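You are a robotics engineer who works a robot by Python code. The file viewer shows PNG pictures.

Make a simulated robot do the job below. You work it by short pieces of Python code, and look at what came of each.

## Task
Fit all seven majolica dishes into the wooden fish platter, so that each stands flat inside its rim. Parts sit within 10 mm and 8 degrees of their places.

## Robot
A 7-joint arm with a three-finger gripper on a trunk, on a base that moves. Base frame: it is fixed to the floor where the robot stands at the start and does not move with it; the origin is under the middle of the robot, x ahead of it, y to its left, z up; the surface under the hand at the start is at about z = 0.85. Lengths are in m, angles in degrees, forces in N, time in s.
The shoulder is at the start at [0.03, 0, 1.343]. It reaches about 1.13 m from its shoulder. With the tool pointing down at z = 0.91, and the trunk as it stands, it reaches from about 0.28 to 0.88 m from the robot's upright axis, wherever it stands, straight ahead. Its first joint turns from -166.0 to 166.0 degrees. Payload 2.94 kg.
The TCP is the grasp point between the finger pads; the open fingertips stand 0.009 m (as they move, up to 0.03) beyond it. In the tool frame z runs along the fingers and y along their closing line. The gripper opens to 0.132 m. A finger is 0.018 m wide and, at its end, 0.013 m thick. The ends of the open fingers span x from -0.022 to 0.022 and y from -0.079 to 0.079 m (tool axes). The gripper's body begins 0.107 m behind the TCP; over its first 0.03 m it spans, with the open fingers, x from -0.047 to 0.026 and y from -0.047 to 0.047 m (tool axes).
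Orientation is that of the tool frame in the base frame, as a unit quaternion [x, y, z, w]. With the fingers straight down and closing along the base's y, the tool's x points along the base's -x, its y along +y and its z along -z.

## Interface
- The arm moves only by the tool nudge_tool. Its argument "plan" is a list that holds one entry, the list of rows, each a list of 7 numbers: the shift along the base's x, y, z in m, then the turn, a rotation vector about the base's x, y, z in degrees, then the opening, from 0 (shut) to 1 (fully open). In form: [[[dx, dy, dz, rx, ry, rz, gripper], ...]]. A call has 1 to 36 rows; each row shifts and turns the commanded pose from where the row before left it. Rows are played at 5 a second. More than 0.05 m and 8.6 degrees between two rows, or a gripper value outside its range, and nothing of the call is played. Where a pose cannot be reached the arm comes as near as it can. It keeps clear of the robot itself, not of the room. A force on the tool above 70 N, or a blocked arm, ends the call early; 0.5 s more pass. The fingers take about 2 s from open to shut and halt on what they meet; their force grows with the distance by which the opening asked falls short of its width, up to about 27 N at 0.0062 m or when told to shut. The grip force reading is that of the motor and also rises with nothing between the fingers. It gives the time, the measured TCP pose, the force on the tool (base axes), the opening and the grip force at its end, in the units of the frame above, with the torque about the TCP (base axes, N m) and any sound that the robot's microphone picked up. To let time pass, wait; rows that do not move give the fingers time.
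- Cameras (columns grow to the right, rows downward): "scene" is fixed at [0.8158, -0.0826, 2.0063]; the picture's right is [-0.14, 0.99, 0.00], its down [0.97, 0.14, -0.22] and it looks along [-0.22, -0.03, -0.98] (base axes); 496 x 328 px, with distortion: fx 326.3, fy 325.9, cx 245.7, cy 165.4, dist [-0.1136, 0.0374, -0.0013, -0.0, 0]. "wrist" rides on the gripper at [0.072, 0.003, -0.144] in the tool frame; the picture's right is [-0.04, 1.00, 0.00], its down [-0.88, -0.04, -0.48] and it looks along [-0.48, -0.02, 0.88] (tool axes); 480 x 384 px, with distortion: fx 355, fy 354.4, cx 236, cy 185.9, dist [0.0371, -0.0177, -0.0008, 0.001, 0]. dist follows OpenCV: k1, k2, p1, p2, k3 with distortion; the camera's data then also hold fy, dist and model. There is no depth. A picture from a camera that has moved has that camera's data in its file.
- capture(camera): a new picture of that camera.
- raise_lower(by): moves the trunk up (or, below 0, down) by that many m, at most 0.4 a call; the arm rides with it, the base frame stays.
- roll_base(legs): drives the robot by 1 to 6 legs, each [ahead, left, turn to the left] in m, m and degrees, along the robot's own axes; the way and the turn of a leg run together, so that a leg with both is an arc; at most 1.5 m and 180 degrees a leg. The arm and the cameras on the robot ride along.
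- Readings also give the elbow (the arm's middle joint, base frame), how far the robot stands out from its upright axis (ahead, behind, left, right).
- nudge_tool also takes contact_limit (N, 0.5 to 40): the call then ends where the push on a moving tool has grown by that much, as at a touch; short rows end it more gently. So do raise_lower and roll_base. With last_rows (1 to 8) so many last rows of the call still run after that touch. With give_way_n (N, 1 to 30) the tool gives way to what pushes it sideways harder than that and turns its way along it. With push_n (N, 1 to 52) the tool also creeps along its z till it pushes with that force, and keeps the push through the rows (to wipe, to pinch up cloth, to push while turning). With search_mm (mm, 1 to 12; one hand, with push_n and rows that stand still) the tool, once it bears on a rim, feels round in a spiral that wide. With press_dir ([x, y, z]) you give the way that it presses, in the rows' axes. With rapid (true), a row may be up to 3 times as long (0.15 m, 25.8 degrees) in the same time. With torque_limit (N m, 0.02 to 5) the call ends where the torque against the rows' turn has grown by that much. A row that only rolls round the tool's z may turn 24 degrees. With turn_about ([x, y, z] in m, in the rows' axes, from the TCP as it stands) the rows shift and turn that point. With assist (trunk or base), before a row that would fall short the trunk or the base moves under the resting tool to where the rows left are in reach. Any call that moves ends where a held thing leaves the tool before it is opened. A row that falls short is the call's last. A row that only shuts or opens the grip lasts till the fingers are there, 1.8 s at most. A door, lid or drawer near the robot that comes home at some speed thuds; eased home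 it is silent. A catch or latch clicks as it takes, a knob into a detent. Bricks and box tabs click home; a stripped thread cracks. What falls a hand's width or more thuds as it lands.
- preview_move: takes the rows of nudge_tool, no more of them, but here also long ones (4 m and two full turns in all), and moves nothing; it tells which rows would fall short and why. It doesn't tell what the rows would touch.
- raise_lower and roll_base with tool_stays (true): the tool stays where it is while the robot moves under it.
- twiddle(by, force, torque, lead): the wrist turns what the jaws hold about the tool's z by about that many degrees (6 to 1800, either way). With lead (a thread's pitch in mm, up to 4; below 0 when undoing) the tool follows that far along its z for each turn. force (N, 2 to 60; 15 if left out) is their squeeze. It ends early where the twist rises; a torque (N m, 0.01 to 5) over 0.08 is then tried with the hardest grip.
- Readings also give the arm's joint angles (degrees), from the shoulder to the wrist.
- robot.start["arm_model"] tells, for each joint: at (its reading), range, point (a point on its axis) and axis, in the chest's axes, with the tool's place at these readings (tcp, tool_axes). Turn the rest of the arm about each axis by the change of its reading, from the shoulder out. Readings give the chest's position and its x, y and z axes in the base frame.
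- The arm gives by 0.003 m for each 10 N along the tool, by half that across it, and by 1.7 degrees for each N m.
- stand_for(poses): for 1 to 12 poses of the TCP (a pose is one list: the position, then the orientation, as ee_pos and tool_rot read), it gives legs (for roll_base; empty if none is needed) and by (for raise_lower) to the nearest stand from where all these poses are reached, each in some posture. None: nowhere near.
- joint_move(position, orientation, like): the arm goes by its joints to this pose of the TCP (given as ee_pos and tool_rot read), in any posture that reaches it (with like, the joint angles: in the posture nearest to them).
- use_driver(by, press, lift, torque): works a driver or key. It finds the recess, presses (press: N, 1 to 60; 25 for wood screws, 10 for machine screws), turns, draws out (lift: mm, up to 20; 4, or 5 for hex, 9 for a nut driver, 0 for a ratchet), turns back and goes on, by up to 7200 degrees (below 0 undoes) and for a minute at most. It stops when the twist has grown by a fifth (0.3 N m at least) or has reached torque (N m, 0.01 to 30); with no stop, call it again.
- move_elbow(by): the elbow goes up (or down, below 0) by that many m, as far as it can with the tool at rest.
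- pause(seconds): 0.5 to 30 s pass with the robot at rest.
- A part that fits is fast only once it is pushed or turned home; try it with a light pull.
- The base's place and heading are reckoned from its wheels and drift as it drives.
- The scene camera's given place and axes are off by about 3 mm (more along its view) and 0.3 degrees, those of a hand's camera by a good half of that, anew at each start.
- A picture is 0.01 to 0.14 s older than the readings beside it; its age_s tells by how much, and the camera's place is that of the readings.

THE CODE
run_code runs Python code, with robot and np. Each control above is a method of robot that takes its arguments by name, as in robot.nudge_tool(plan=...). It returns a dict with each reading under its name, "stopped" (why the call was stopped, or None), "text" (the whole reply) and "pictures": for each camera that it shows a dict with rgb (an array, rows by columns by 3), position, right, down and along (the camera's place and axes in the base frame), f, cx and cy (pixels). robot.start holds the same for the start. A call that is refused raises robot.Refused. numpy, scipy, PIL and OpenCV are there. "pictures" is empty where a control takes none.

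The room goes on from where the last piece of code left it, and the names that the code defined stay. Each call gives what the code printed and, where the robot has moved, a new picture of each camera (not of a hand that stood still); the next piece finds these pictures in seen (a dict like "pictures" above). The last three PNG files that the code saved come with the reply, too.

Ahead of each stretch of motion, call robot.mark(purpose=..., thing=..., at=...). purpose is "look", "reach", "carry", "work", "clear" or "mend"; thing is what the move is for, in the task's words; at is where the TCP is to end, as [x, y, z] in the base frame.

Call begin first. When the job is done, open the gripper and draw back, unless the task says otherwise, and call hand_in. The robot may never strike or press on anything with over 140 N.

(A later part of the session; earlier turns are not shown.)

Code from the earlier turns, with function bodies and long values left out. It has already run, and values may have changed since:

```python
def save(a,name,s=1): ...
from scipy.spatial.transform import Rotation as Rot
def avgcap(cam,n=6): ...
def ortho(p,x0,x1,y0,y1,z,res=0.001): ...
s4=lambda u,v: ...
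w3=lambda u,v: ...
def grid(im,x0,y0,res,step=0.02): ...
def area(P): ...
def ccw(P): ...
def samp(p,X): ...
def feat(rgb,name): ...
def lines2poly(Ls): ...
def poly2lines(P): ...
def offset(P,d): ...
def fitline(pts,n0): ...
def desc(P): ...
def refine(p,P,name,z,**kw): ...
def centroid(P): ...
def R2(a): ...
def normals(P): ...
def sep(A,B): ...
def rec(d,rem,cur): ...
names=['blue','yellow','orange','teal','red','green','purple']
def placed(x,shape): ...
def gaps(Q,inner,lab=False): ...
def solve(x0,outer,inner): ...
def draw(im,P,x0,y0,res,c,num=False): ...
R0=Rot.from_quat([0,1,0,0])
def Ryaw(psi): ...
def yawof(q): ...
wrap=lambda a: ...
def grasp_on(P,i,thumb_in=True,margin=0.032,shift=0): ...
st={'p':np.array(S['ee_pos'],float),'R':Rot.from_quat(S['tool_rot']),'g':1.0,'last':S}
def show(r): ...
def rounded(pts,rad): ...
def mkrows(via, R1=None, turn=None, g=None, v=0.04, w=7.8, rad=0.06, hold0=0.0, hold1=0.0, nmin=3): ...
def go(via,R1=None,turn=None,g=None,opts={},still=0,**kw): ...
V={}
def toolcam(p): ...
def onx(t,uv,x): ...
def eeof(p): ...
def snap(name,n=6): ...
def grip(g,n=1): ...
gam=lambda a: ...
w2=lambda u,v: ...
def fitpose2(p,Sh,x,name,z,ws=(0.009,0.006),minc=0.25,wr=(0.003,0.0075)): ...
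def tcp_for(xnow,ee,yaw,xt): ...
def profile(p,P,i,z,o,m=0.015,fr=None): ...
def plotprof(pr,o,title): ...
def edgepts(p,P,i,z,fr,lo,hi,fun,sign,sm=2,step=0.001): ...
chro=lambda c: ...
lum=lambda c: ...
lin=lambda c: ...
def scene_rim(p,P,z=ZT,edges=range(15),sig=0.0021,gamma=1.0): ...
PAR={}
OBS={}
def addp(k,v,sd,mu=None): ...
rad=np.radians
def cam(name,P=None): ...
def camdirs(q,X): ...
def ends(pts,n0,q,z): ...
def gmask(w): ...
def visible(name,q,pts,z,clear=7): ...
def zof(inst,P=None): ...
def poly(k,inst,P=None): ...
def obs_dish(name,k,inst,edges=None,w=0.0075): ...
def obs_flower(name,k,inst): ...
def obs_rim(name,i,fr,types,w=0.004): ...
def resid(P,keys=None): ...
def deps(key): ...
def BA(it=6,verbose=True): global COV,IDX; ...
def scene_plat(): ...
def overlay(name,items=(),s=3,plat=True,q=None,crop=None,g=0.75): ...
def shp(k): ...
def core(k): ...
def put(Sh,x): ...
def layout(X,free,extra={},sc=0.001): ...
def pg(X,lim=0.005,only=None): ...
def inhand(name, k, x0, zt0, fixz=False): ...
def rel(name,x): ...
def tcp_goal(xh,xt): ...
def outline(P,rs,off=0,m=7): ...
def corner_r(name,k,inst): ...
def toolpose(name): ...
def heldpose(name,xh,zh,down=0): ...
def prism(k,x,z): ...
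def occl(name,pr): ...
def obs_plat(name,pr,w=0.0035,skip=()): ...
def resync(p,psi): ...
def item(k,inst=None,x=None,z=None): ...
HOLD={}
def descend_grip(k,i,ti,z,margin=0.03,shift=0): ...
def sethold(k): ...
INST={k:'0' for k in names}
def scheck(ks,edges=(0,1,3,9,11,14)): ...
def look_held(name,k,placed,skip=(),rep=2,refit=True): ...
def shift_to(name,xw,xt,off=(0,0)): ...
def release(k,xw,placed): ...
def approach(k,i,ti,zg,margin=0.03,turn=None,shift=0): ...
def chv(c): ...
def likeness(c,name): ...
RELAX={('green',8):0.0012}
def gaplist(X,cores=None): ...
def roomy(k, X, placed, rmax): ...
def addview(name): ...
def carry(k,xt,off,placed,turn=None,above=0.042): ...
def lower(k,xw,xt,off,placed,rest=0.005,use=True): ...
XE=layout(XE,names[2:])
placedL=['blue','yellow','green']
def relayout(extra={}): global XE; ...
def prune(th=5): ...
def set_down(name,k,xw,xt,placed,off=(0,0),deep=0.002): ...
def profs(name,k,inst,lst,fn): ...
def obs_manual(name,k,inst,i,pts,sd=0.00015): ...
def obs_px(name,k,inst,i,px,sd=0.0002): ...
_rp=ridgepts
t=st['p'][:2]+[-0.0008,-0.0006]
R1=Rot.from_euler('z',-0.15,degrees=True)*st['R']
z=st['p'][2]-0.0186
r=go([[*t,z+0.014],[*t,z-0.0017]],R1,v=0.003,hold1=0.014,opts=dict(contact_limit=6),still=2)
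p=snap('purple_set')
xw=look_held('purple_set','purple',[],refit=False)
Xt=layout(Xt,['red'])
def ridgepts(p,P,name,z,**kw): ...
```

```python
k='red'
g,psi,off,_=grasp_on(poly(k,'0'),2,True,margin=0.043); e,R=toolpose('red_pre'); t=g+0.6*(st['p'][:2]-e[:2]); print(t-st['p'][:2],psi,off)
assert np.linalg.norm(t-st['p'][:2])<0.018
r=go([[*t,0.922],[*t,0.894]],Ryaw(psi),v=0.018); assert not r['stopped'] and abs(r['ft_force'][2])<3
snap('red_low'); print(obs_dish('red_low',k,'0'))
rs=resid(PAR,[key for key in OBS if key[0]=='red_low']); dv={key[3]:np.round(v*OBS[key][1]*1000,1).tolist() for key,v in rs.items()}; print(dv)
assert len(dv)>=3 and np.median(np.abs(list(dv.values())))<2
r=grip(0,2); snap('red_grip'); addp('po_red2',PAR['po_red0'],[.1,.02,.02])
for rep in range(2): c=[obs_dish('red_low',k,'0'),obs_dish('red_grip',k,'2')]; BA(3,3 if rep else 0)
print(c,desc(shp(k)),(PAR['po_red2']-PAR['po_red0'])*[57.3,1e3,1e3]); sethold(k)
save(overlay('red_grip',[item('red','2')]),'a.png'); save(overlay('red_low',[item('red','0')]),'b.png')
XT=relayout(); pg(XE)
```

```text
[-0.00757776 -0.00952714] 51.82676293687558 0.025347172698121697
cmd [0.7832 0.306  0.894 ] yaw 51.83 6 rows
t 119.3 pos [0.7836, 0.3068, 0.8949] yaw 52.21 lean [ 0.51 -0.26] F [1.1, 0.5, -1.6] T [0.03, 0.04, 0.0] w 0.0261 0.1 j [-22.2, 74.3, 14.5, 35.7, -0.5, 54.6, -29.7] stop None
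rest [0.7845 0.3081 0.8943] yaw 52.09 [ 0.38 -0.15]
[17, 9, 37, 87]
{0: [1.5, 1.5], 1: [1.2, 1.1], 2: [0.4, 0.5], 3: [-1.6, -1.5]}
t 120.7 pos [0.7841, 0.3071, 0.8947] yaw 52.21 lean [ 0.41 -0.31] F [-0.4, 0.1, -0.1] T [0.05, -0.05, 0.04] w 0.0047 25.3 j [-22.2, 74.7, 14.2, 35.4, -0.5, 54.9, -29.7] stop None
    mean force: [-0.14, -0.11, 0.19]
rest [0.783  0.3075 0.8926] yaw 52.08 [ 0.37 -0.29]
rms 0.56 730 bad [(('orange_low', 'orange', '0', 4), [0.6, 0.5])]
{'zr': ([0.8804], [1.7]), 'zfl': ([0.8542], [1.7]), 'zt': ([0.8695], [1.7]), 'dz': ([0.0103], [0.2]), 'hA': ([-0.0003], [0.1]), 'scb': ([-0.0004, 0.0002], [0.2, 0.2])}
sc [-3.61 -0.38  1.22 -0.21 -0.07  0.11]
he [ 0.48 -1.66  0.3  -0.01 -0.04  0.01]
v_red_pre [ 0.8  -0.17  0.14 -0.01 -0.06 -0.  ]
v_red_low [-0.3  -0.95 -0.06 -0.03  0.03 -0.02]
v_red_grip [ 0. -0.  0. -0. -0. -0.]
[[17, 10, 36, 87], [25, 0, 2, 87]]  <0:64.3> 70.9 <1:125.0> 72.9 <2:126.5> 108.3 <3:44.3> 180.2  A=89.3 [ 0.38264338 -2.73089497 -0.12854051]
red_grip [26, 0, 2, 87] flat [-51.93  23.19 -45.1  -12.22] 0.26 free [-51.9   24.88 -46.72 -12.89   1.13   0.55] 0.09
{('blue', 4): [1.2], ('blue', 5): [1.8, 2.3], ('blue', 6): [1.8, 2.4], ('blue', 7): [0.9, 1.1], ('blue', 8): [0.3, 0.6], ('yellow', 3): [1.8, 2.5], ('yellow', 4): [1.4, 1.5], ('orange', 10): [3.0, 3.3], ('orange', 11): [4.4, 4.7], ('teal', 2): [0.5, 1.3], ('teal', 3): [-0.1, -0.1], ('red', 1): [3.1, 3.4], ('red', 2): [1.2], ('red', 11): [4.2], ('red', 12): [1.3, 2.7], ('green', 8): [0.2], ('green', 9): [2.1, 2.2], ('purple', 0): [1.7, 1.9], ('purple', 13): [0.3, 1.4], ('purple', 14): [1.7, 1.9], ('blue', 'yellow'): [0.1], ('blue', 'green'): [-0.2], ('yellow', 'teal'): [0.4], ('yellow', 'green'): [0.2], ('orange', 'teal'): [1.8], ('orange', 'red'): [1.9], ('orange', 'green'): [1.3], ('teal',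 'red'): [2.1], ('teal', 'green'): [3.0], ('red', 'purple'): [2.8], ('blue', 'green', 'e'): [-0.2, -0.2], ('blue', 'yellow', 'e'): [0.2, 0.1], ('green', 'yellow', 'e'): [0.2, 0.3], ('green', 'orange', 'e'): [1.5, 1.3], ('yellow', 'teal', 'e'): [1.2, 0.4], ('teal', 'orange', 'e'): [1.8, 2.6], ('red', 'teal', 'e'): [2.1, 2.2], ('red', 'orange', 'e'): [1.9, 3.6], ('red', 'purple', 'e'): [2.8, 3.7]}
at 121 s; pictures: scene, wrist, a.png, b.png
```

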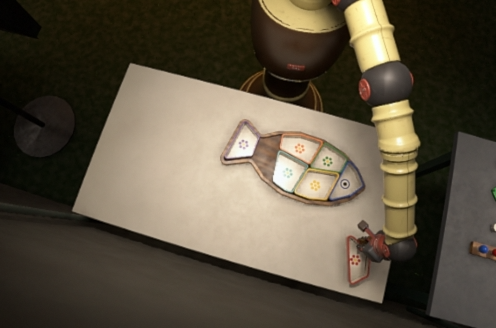

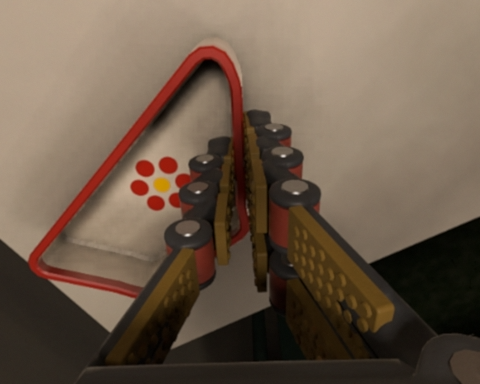

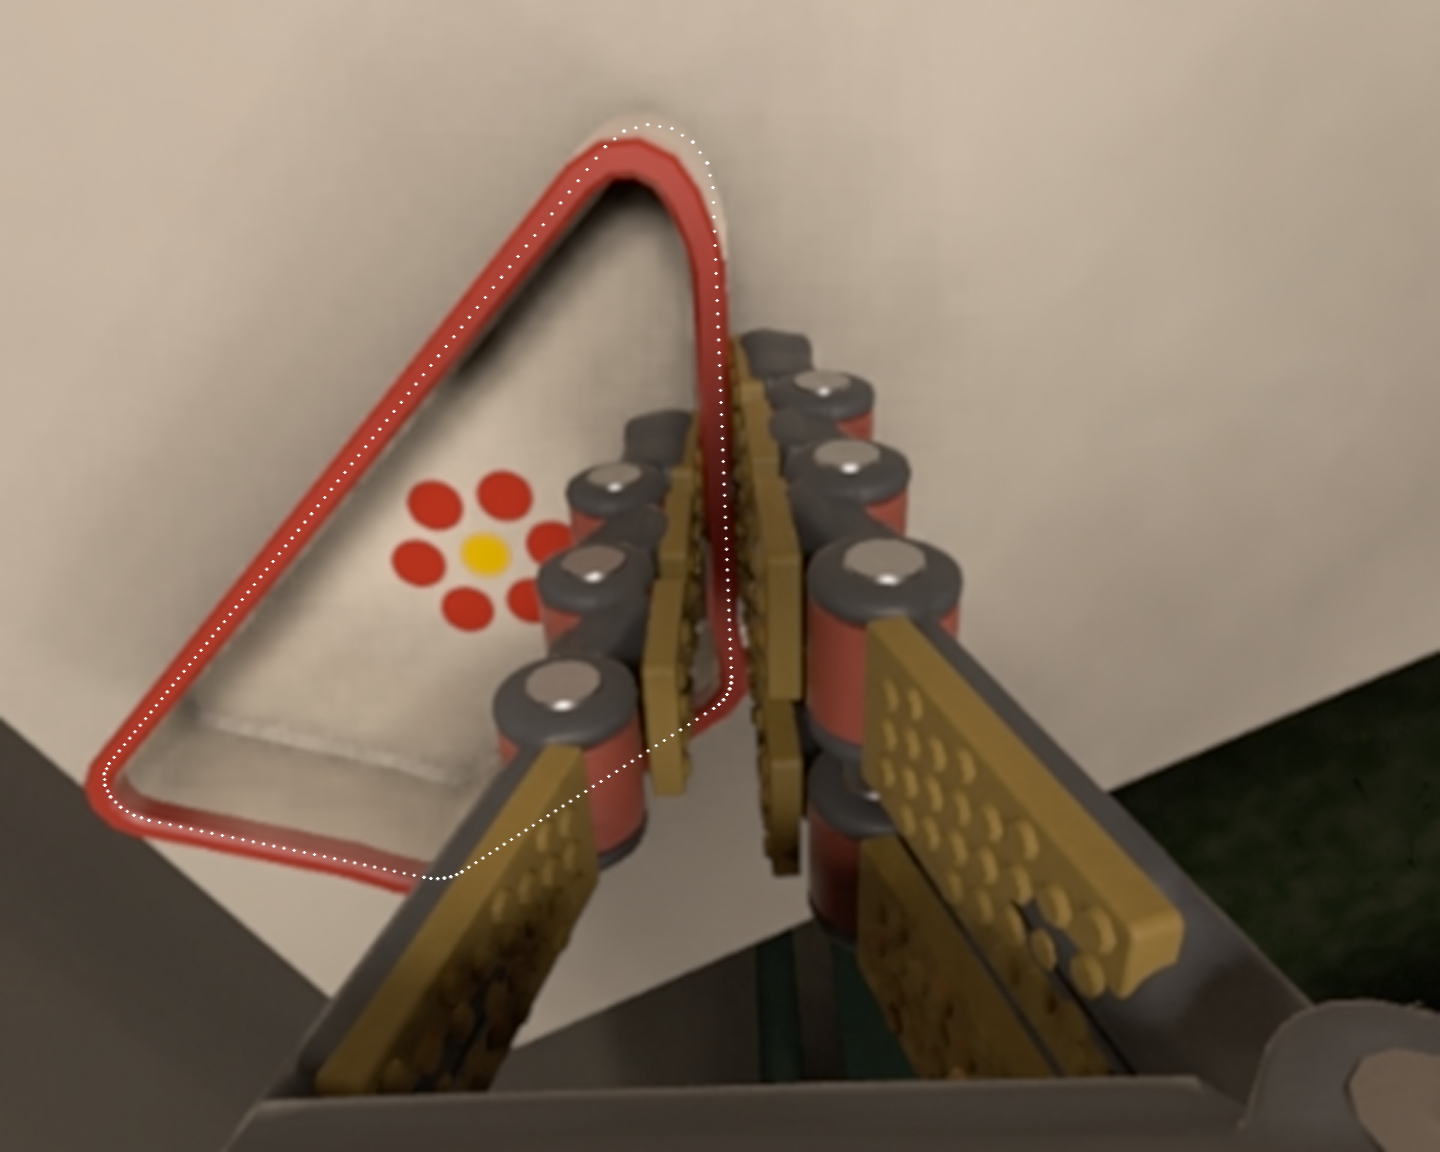

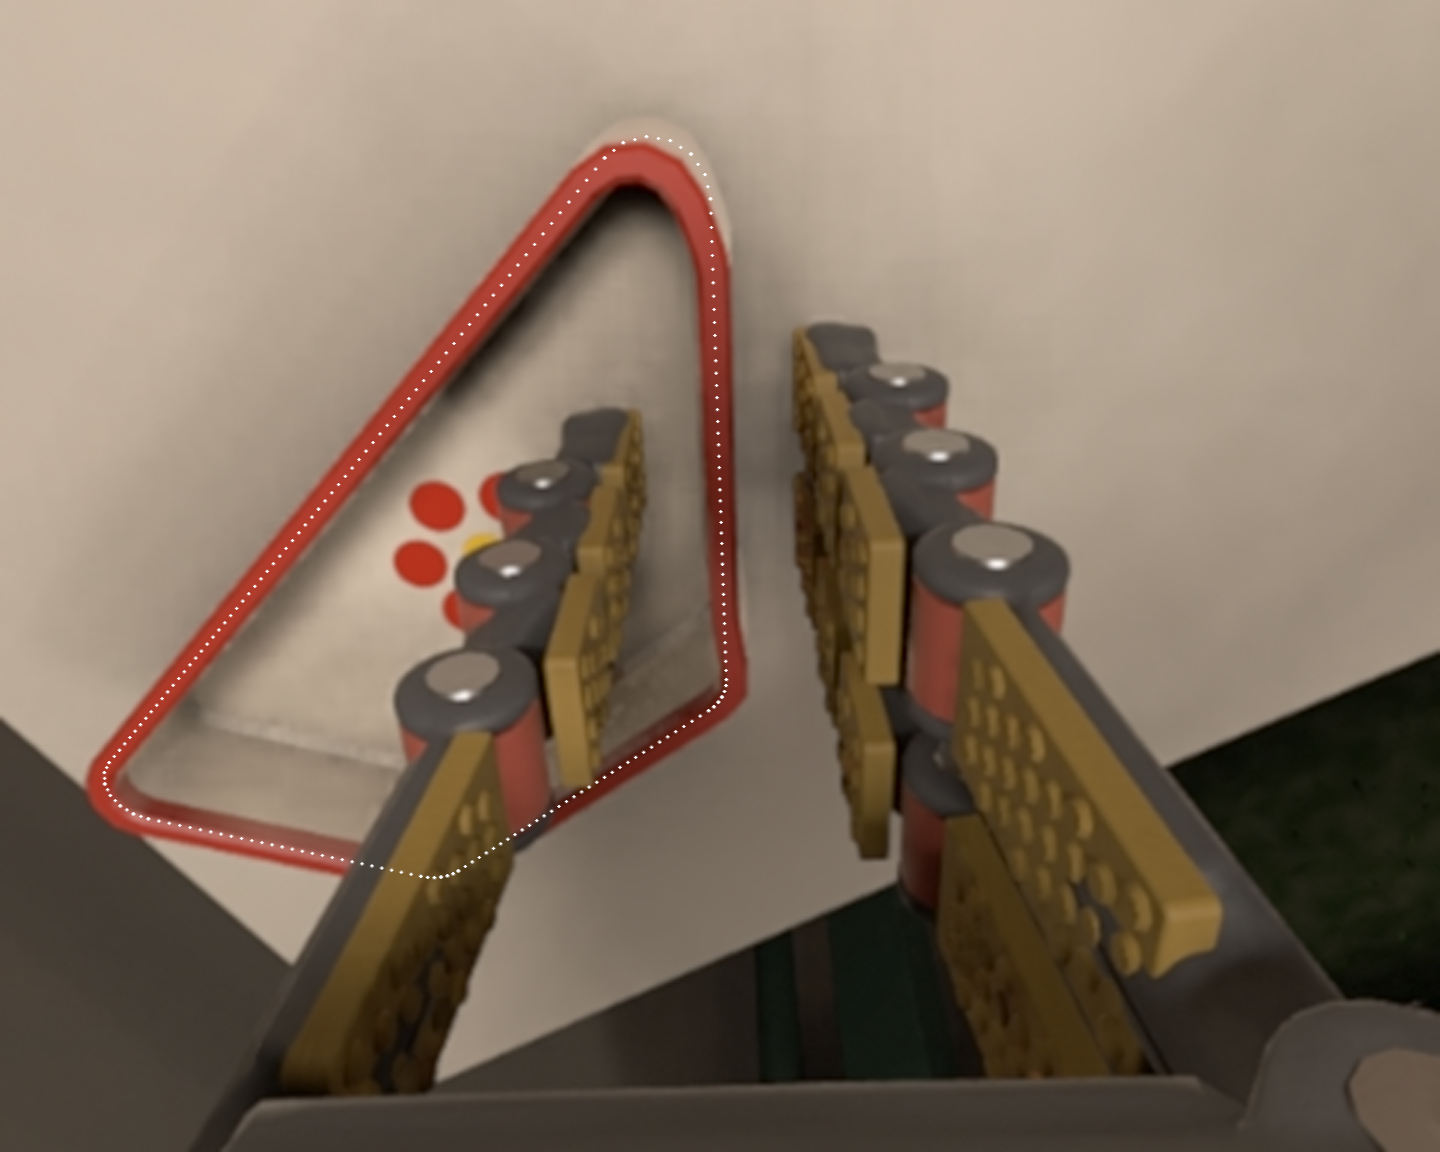

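```python
def ridgepts(p,P,name,z,**kw):
    R=_rp(p,P,name,z,**kw)
    for i,v,m in {'purple':[(1,1,0.024)],'red':[(2,2,0.02),(2,3,0.034),(0,1,0.022)]}.get(name,[]): R[i]=R[i][np.linalg.norm(R[i][:,:2]-P[v],axis=1)>m]
    return R
for rep in range(2):
    for a in [('sc0','red','0'),('red_pre','red','0'),('red_low','red','0'),('red_grip','red','2')]: obs_dish(*a)
    obs_px('red_grip','red','2',2,[(710.5,280),(719.5,520)],0.00015); obs_px('red_pre','red','0',1,[(645,552),(690,524)],0.0004); obs_px('red_low','red','0',1,[(590,787),(700,718)],0.0003); BA(3,3 if rep else 0)
print(desc(shp('red'))); zh=PAR['zr'][0]-toolpose('red_grip')[0][2]
e,R=toolpose('red_grip'); M=R*R0.inv(); x=PAR['po_red2']; c=M.inv().apply(np.r_[x[1:],PAR['zr'][0]]-e)
HOLD['red']=(np.r_[x[0]-rad(yawof(R.as_quat())),c[:2]],zh); print(HOLD['red'])
RELAX[('red',2)]=0.0025
XT=relayout(); pg(XE,only='red')
save(overlay('red_grip',[item('red','2')]),'a.png')
dp=scheck(['teal','purple','green'],edges=(1,12))
save(overlay('scN',[item(k,INST[k]) for k in placedL]+[item('red',x=XE['red'],z=zof('P'))],s=9,crop=(110,220,210,380)),'c.png')
```

```text
rms 0.56 732 bad [(('orange_low', 'orange', '0', 4), [0.6, 0.5])]
{'zr': ([0.8804], [1.7]), 'zfl': ([0.8542], [1.7]), 'zt': ([0.8695], [1.7]), 'dz': ([0.0103], [0.2]), 'hA': ([-0.0003], [0.1]), 'scb': ([-0.0005, 0.0002], [0.2, 0.2])}
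sc [-3.53 -0.29  1.15 -0.22 -0.07  0.11]
he [ 0.48 -1.64  0.3  -0.01 -0.04  0.01]
v_red_pre [ 0.88 -0.14  0.02 -0.01 -0.05 -0.01]
v_red_low [-0.23 -0.93 -0.27 -0.04  0.03 -0.01]
v_red_grip [ 0.   -0.    0.5   0.01 -0.04 -0.  ]
 <0:64.2> 70.7 <1:125.5> 72.4 <2:126.1> 108.8 <3:44.2> 180.1  A=89.2
(array([-0.90694481,  0.02446482, -0.04643456]), np.float64(-0.012772164921003637))
{('red', 1): [2.9, 3.1], ('red', 2): [1.6], ('red', 11): [4.6], ('red', 12): [1.6, 3.1], ('orange', 'red'): [2.2], ('teal', 'red'): [2.4], ('red', 'purple'): [2.8], ('red', 'teal', 'e'): [2.4, 2.4], ('red', 'orange', 'e'): [2.2, 3.8], ('red', 'purple', 'e'): [2.8, 3.2]}
platter [0.0, 0.1]
teal [-0.2  0.3 -0.6] 0.2; purple [ 0.1 -0.3 -0.2] 0.3; green [ 0.2 -0.4  0.3] 0.5;
at 121 s; pictures: a.png, c.png
```

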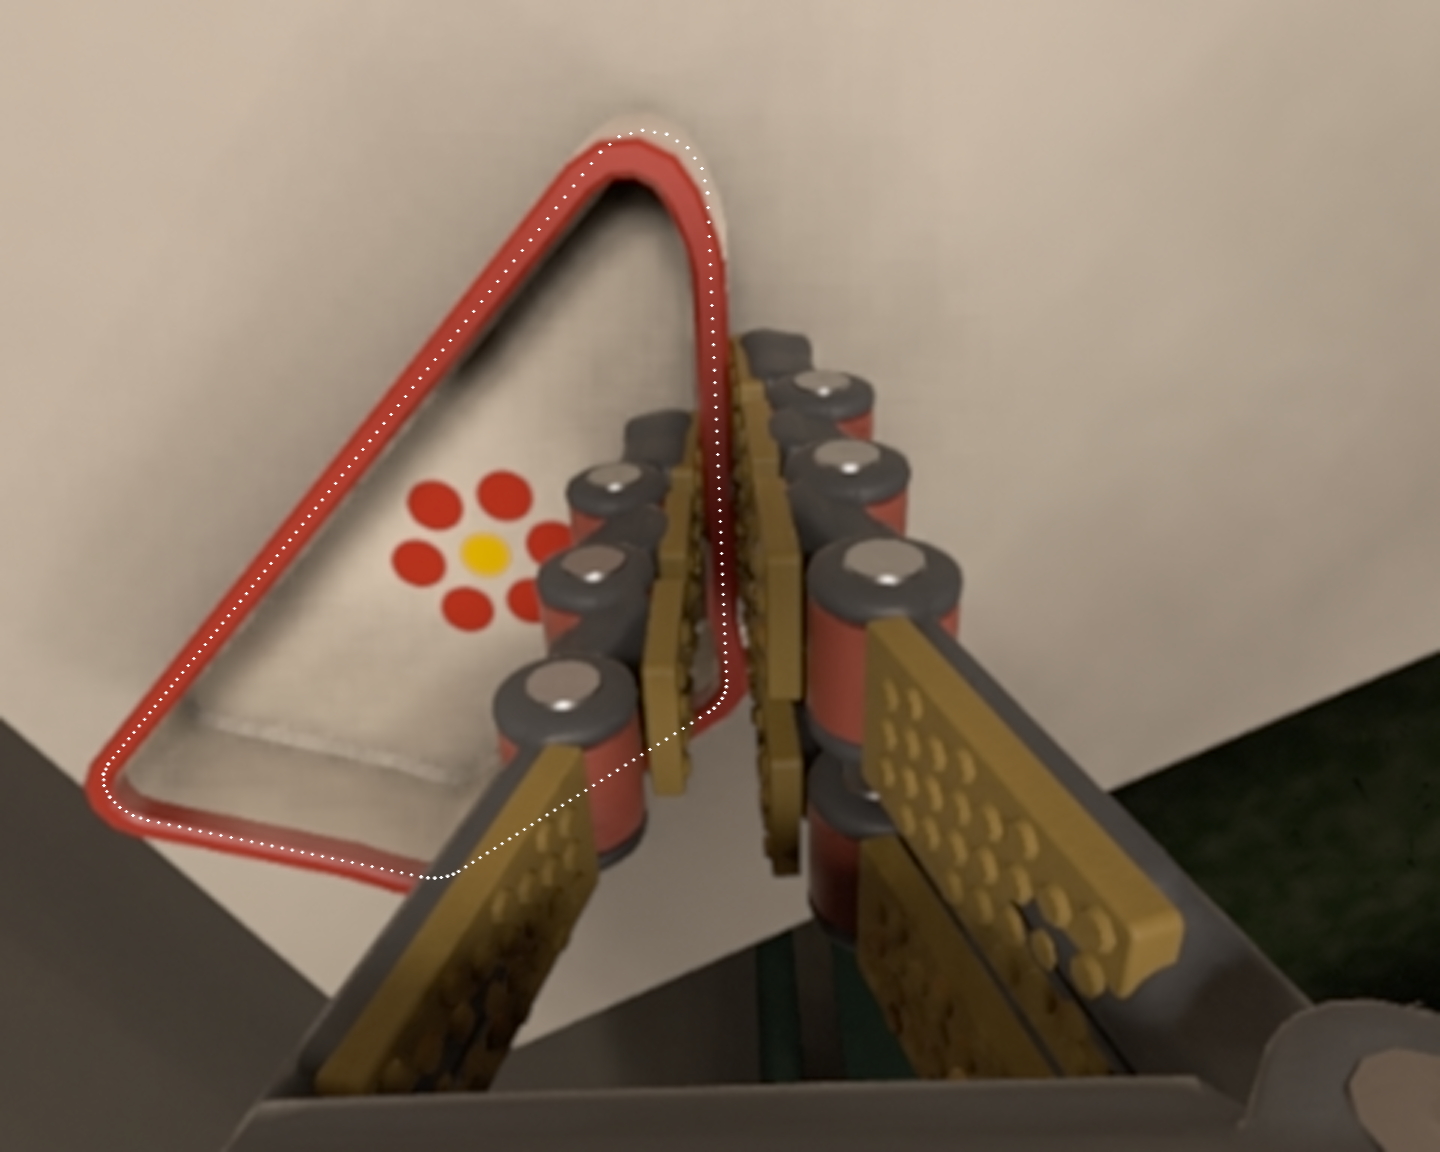

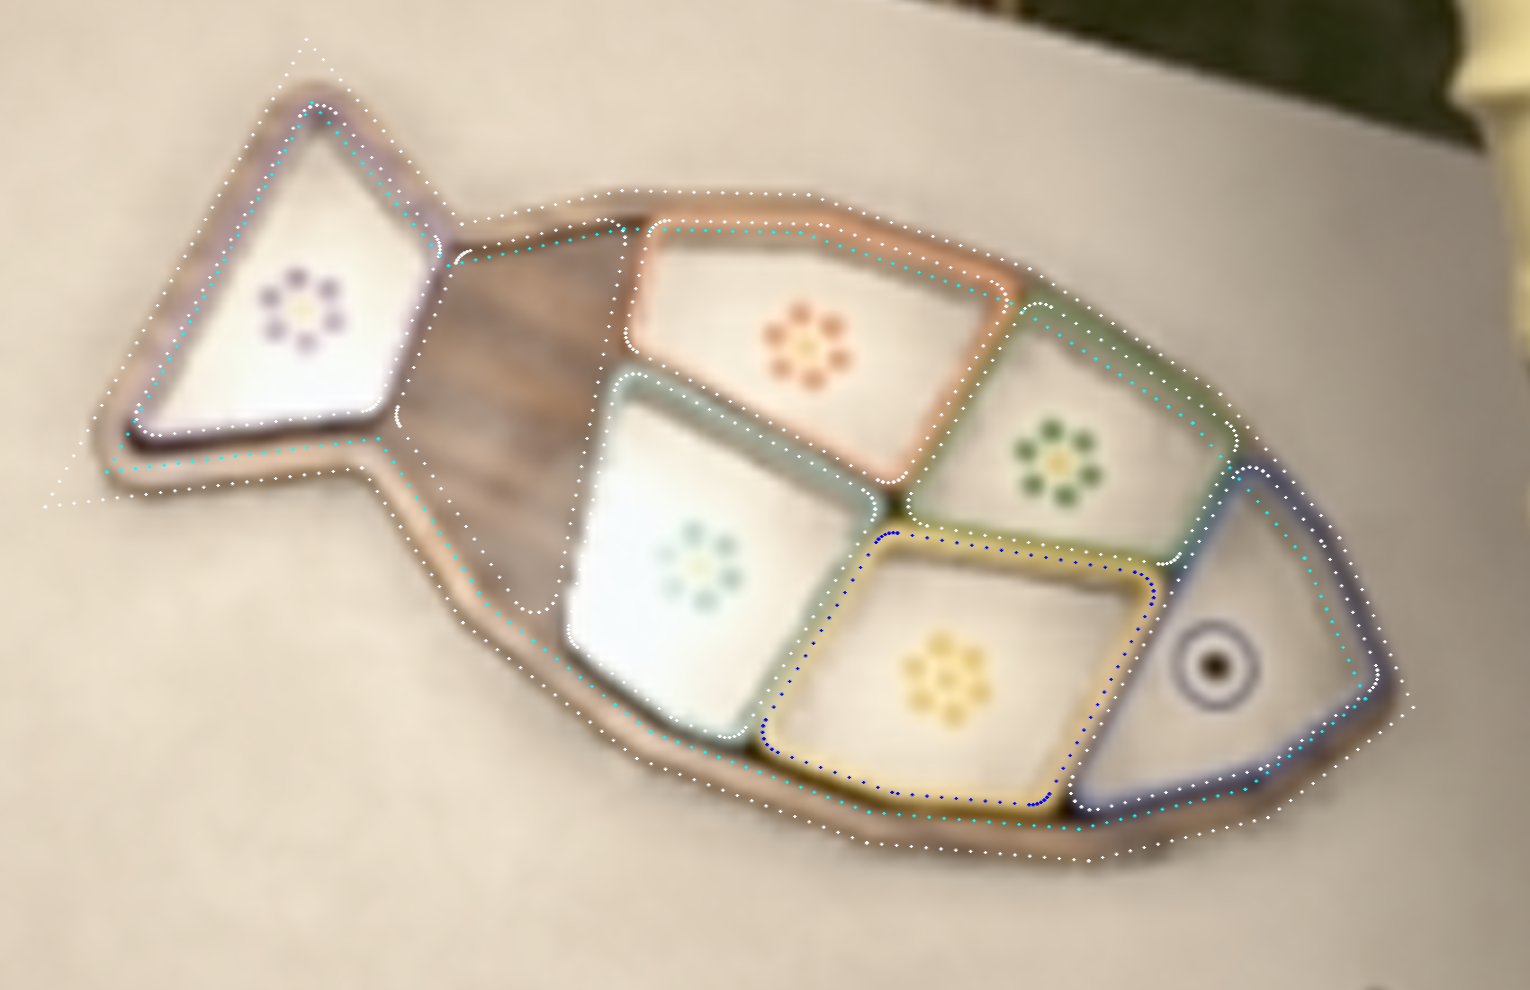

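```python
xw=carry('red',XE['red'],np.zeros(2),['teal','orange','purple'],turn=-192)
```

```text
[ 0.55898664 -0.07388764] -139.44917863570777 0.9034496696832895
cmd [ 0.559  -0.0739  0.9454] yaw -139.45 28 rows
t 127.5 pos [0.5591, -0.0725, 0.9473] yaw -138.67 lean [-0.55  0.16] F [0.1, -0.1, -2.2] T [-0.06, -0.11, 0.01] w 0.0047 25.5 j [8.1, 27.9, 42.1, 86.7, 0.4, 23.5, 130.3] stop None
rest [ 0.5583 -0.0729  0.9469] yaw -138.86 [-0.48  0.14]
red_hi [19, 0, 2, 76] flat [-51.08  22.91 -45.65 -12.77] 0.28 free [-51.06  22.69 -45.46 -12.05   1.2   -0.62] 0.27
rms 0.59 750 bad [(('orange_low', 'orange', '0', 4), [0.7, 0.5])]
{'zr': ([0.8805], [1.7]), 'zfl': ([0.8544], [1.7]), 'zt': ([0.8695], [1.7]), 'dz': ([0.0105], [0.2]), 'hA': ([-0.0004], [0.1]), 'scb': ([-0.0005, 0.0002], [0.2, 0.2])}
sc [-3.86 -0.67  1.12 -0.2  -0.08  0.11]
he [ 0.39 -1.61  0.28  0.02 -0.03 -0.01]
v_red_hi [ 0.15 -0.28 -1.54  0.04 -0.07  0.05]
{'teal': [33, 14, 0, 0, 0], 'orange': [9, 9, 35, 0, 0], 'purple': [0, 0, 28, 0], 'plat': {0: [0, 15], 1: [11], 2: [12]}} held at [-1.907896e+02  5.096000e-01 -5.430000e-02] above by 0.0419
{('red', 1): [3.4, 4.8], ('red', 2): [3.0], ('red', 11): [3.6], ('red', 12): [0.5, 2.7], ('teal', 'red'): [1.8], ('orange', 'red'): [4.6], ('purple', 'red'): [2.7], ('red', 'teal', 'e'): [1.8, 2.8], ('red', 'orange', 'e'): [4.6, 4.7], ('red', 'purple', 'e'): [2.7, 3.8]}
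at 128 s; pictures: scene, wrist, a.png
```

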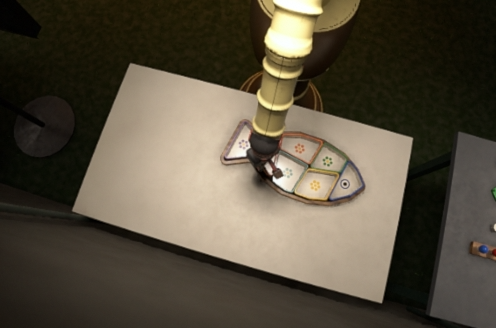

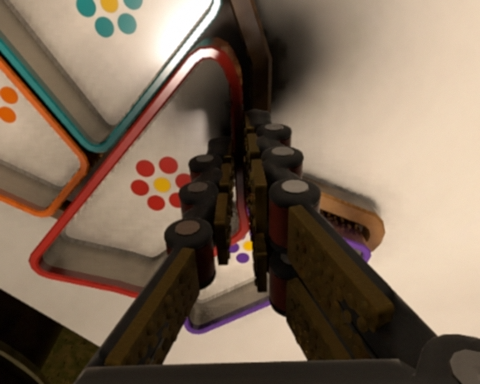

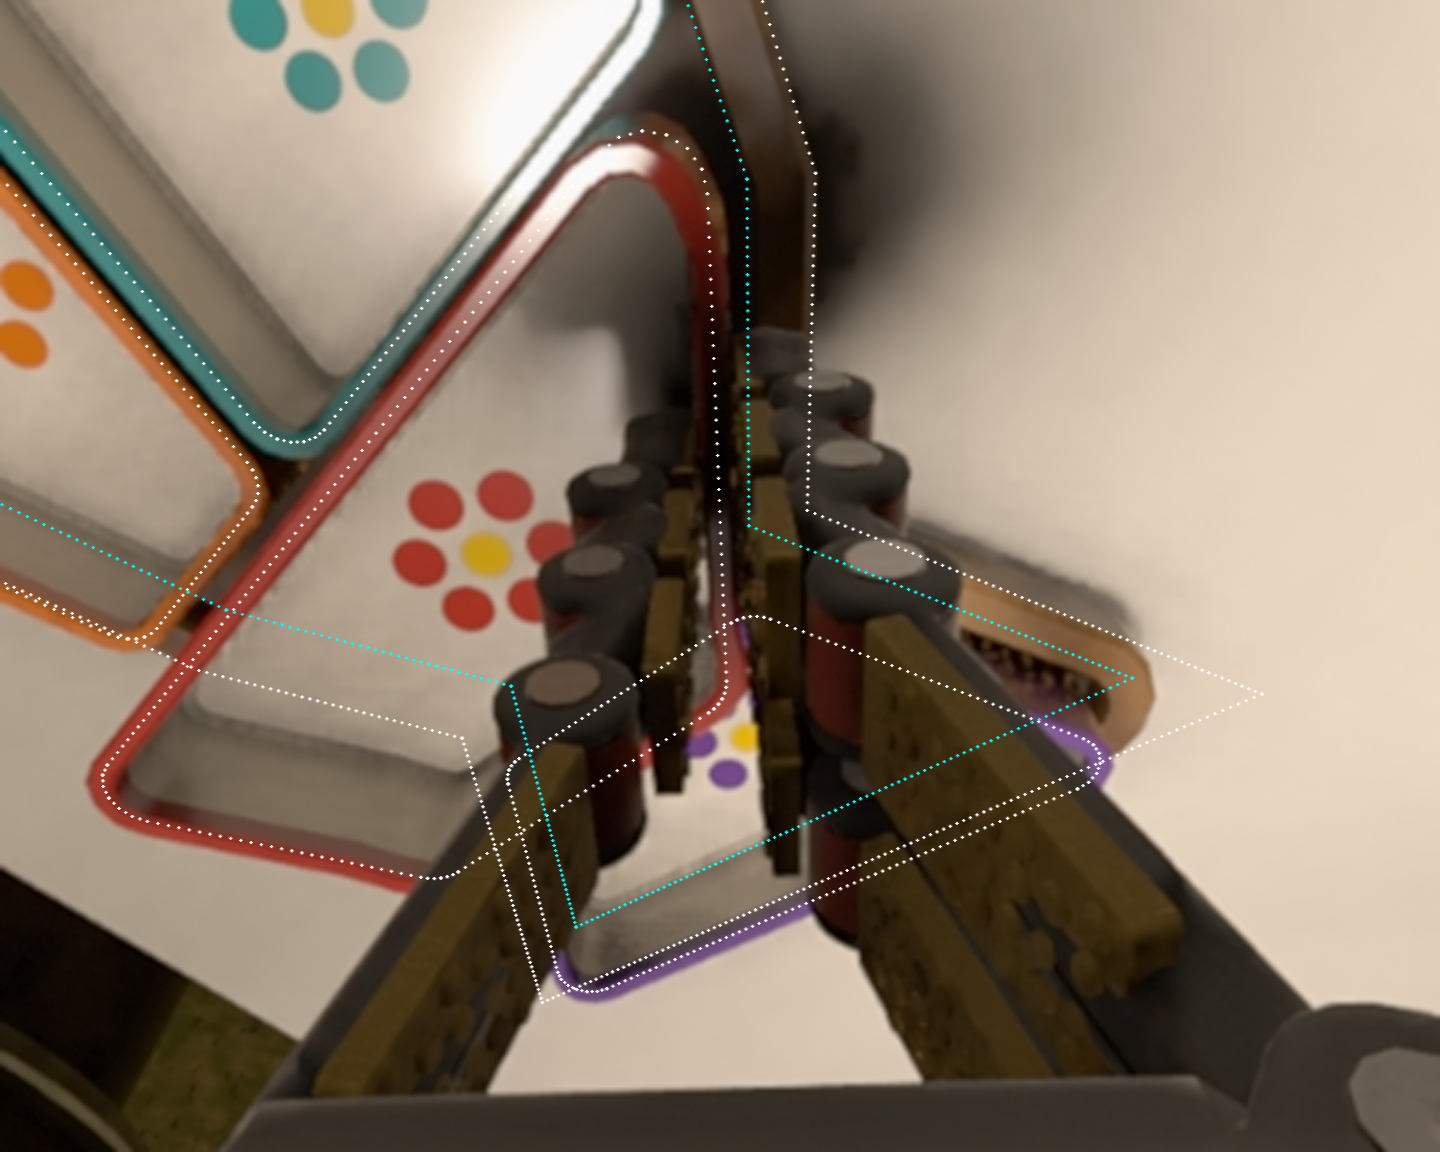

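```python
XT=relayout(); pg(XE,only='red'); d,da=shift_to('red_hi',xw,XE['red'])
e,_=toolpose('red_hi')
for dd,a in [(d,da),(d,0),((0.0012,-0.0002),0),((0.0012,-0.0002),-0.5),((0.001,-0.0005),-0.6),((0.001,-0.0005),0)]:
    x=np.r_[xw[0]+rad(a),e[:2]+dd+R2(rad(a))@(xw[1:]-e[:2])]; print(np.round(dd,4),round(a,2),end=' '); pg({**XE,'red':x},0.0035,'red')
```

```text
{('red', 1): [3.4, 3.6], ('red', 2): [1.9], ('red', 11): [4.7], ('red', 12): [1.9, 3.3], ('orange', 'red'): [3.5], ('teal', 'red'): [2.4], ('red', 'purple'): [3.7], ('red', 'teal', 'e'): [2.6, 2.4], ('red', 'orange', 'e'): [3.9, 3.5], ('red', 'purple', 'e'): [3.7, 3.8]}
shift [ 0.4 -0.5] -0.79
[ 0.0004 -0.0005] -0.79 {('red', 1): [3.4], ('red', 2): [1.9], ('red', 12): [1.9, 3.3], ('teal', 'red'): [2.4], ('red', 'teal', 'e'): [2.6, 2.4]}
[ 0.0004 -0.0005] 0 {('red', 1): [2.9], ('red', 2): [2.5], ('red', 12): [0.7, 2.9], ('teal', 'red'): [2.2], ('red', 'purple'): [2.4], ('red', 'teal', 'e'): [2.2, 3.2], ('red', 'purple', 'e'): [2.4, 3.4]}
[ 0.0012 -0.0002] 0 {('red', 1): [2.5], ('red', 2): [1.9], ('red', 12): [1.6], ('teal', 'red'): [1.9], ('red', 'purple'): [2.8], ('red', 'teal', 'e'): [1.9, 2.9], ('red', 'purple', 'e'): [2.8]}
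[ 0.0012 -0.0002] -0.5 {('red', 1): [2.8], ('red', 2): [1.5], ('red', 12): [2.3], ('teal', 'red'): [2.1], ('red', 'teal', 'e'): [2.1, 2.4]}
[ 0.001  -0.0005] -0.6 {('red', 1): [2.8, 3.3], ('red', 2): [1.4], ('red', 12): [2.2], ('teal', 'red'): [2.5], ('red', 'purple'): [3.4], ('red', 'teal', 'e'): [2.5, 2.6], ('red', 'purple', 'e'): [3.4]}
[ 0.001  -0.0005] 0 {('red', 1): [2.4], ('red', 2): [1.9], ('red', 12): [1.3, 3.4], ('teal', 'red'): [2.2], ('red', 'purple'): [2.5], ('red', 'teal', 'e'): [2.2, 3.2], ('red', 'purple', 'e'): [2.5, 3.5]}
at 128 s; pictures: none, as the robot has not moved
```

```python
t=st['p'][:2]+[0.0012,-0.0003]; R1=Rot.from_euler('z',-0.55,degrees=True)*st['R']; z=st['p'][2]-0.0419
r=go([[*t,z+0.038],[*t,z-0.002]],R1,v=0.004,hold1=0.038,opts=dict(contact_limit=6),still=2)
p=snap('red_set')
if r['stopped']: st['p']=p['ee'].copy(); st['R']=R1
xw=look_held('red_set','red',['teal','orange','purple'],refit=False)
```

```text
cmd [ 0.5602 -0.0742  0.9015] yaw -140.00 16 rows
t 131.4 pos [0.562, -0.0722, 0.9052] yaw -139.29 lean [-0.44  0.2 ] F [0.1, -1.1, 0.0] T [0.05, -0.13, -0.01] w 0.0047 25.6 j [8.0, 32.9, 43.1, 83.5, 0.6, 20.8, 130.7] stop stopped in row 16: the force on the tool changed by as much as was asked; the commanded pose now lies on the row's line, as far along as the tool got
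    mean force: [0.34, -0.47, 3.53]
rest [ 0.5593 -0.0721  0.9024] yaw -139.37 [-0.43  0.16]
red_set [19, 0, 2, 66] flat [-51.17  23.27 -46.12 -12.77] 0.21 free [-51.13  22.75 -45.66 -12.21   0.87  -0.89] 0.18
rms 0.59 762 bad [(('orange_low', 'orange', '0', 4), [0.7, 0.4])]
{'zr': ([0.8805], [1.7]), 'zfl': ([0.8544], [1.7]), 'zt': ([0.8696], [1.7]), 'dz': ([0.0105], [0.2]), 'hA': ([-0.0004], [0.1]), 'scb': ([-0.0005, 0.0002], [0.2, 0.2])}
sc [-3.85 -0.67  1.12 -0.2  -0.08  0.11]
he [ 0.41 -1.56  0.28  0.02 -0.03 -0.01]
v_red_set [ 1.19 -0.62 -0.03  0.02 -0.04  0.03]
{'teal': [12, 33, 0, 0, 0], 'orange': [0, 19, 14, 0, 0], 'purple': [0, 0, 0, 0], 'plat': {0: [0, 14], 2: [14]}} held at [-1.913184e+02  5.117000e-01 -5.340000e-02] above by -0.0011
{('red', 1): [2.7, 3.3], ('red', 2): [1.0], ('red', 11): [6.1], ('red', 12): [3.3, 5.0], ('teal', 'red'): [1.6], ('orange', 'red'): [2.6], ('purple', 'red'): [4.5], ('red', 'teal', 'e'): [1.6, 1.7], ('red', 'orange', 'e'): [2.6, 2.9], ('red', 'purple', 'e'): [4.5, 4.9]}
at 131 s; pictures: scene, wrist, a.png
```

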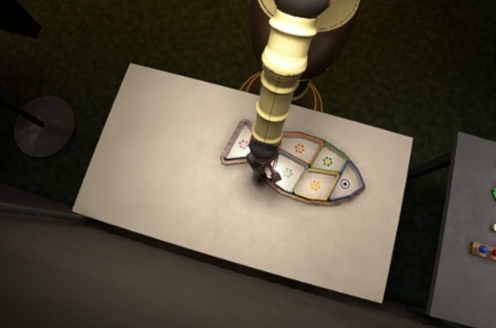

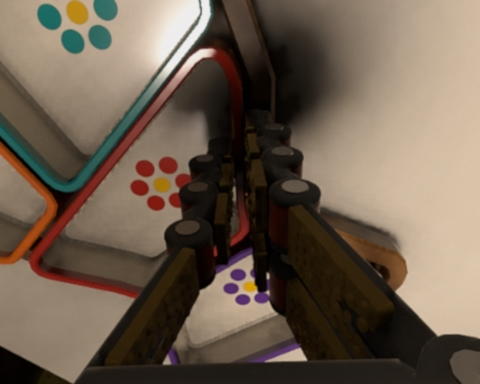

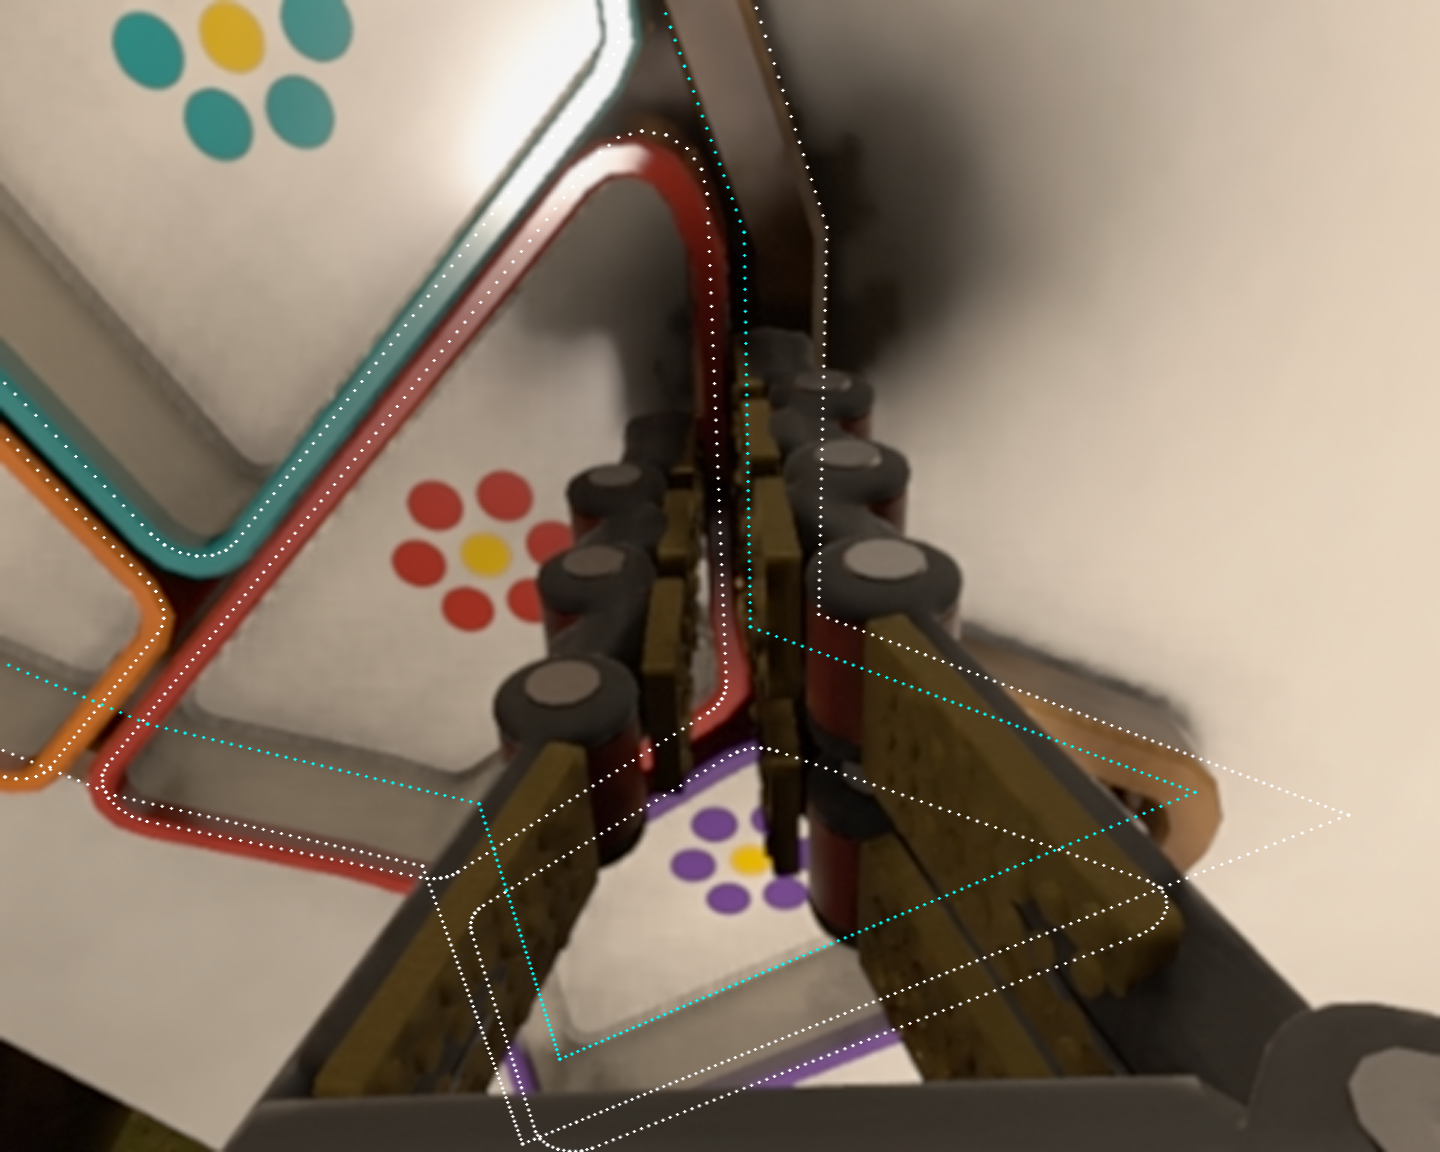

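```python
robot.mark(purpose='clear',thing='red majolica dish',at=[0.44,-0.34,1.08])
grip(0.2); snap('red_rel'); addp('po_redP0',xw,[.03,.003,.003]); INST['red']='P0'
go([[*st['p'][:2],1.02],[0.44,-0.34,1.08]],g=1.0,hold0=0.06,v=0.035,still=1)
for rep in range(2): c=[obs_dish('red_rel',j,'P0',w=0.0058) for j in ['red','teal','orange','purple']]; BA(3,0)
placedL.append('red')
V['scN']=avgcap('scene',6)
save(V['scN']['rgb'][105:225,205:385],'a.png',8)
save(overlay('scN',[item(k,INST[k]) for k in names],s=8,crop=(105,225,205,385)),'b.png')
save(overlay('red_rel',[item(k,'P0') for k in ['red','teal','orange','purple']]),'c.png')
XF={k:PAR['po_'+k+'P0'] for k in names}; XN=layout(XF,names)
for k in names:
    f=obs_flower('scN',k,'P0'); x=XF[k]
    print(k,'off its even-gap place (deg, mm):',np.round((XF[k]-XN[k])*[57.3,1e3,1e3],1),'scene check of the motif, mm:',np.round((f[0]-x[1:]-R2(x[0])@PAR['fl_'+k])*1e3,1),f[1])
```

```text
t 132.2 pos [0.5622, -0.072, 0.905] yaw -139.29 lean [-0.55  0.16] F [1.0, 0.0, 0.5] T [-0.02, -0.03, -0.02] w 0.0262 0.1 j [8.0, 33.0, 43.0, 83.4, 0.5, 20.8, 130.8] stop None
    mean force: [0.2, -0.1, 0.06]
rest [ 0.5595 -0.072   0.9023] yaw -139.37 [-0.48  0.13]
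cmd [ 0.44 -0.34  1.08] yaw -140.00 15 rows
t 136.1 pos [0.4432, -0.339, 1.0822] yaw -139.29 lean [-0.33  0.24] F [-0.3, -0.2, -0.3] T [0.0, 0.0, 0.0] w 0.1321 0.1 j [39.6, 15.1, 36.9, 93.0, 0.0, 35.2, 99.8] stop None
blue off its even-gap place (deg, mm): [ 0.1 -0.4  0.9] scene check of the motif, mm: [-0.4  0.9] 0.023
yellow off its even-gap place (deg, mm): [0.2 0.1 2.6] scene check of the motif, mm: [ 1.  -0.6] 0.08
orange off its even-gap place (deg, mm): [0.1 2.2 2.9] scene check of the motif, mm: [ 0.3 -0.9] 0.125
teal off its even-gap place (deg, mm): [0.5 2.6 2.7] scene check of the motif, mm: [0.3 0.7] 0.156
red off its even-gap place (deg, mm): [1.1 3.4 3. ] scene check of the motif, mm: [-12.7   3.4] 0.306
green off its even-gap place (deg, mm): [0.2 1.4 2.7] scene check of the motif, mm: [-0.1  0.1] 0.03
purple off its even-gap place (deg, mm): [-0.1 -0.5  0.6] scene check of the motif, mm: [-0.5  1.8] 0.045
at 136 s; pictures: scene, wrist, a.png, b.png, c.png
```

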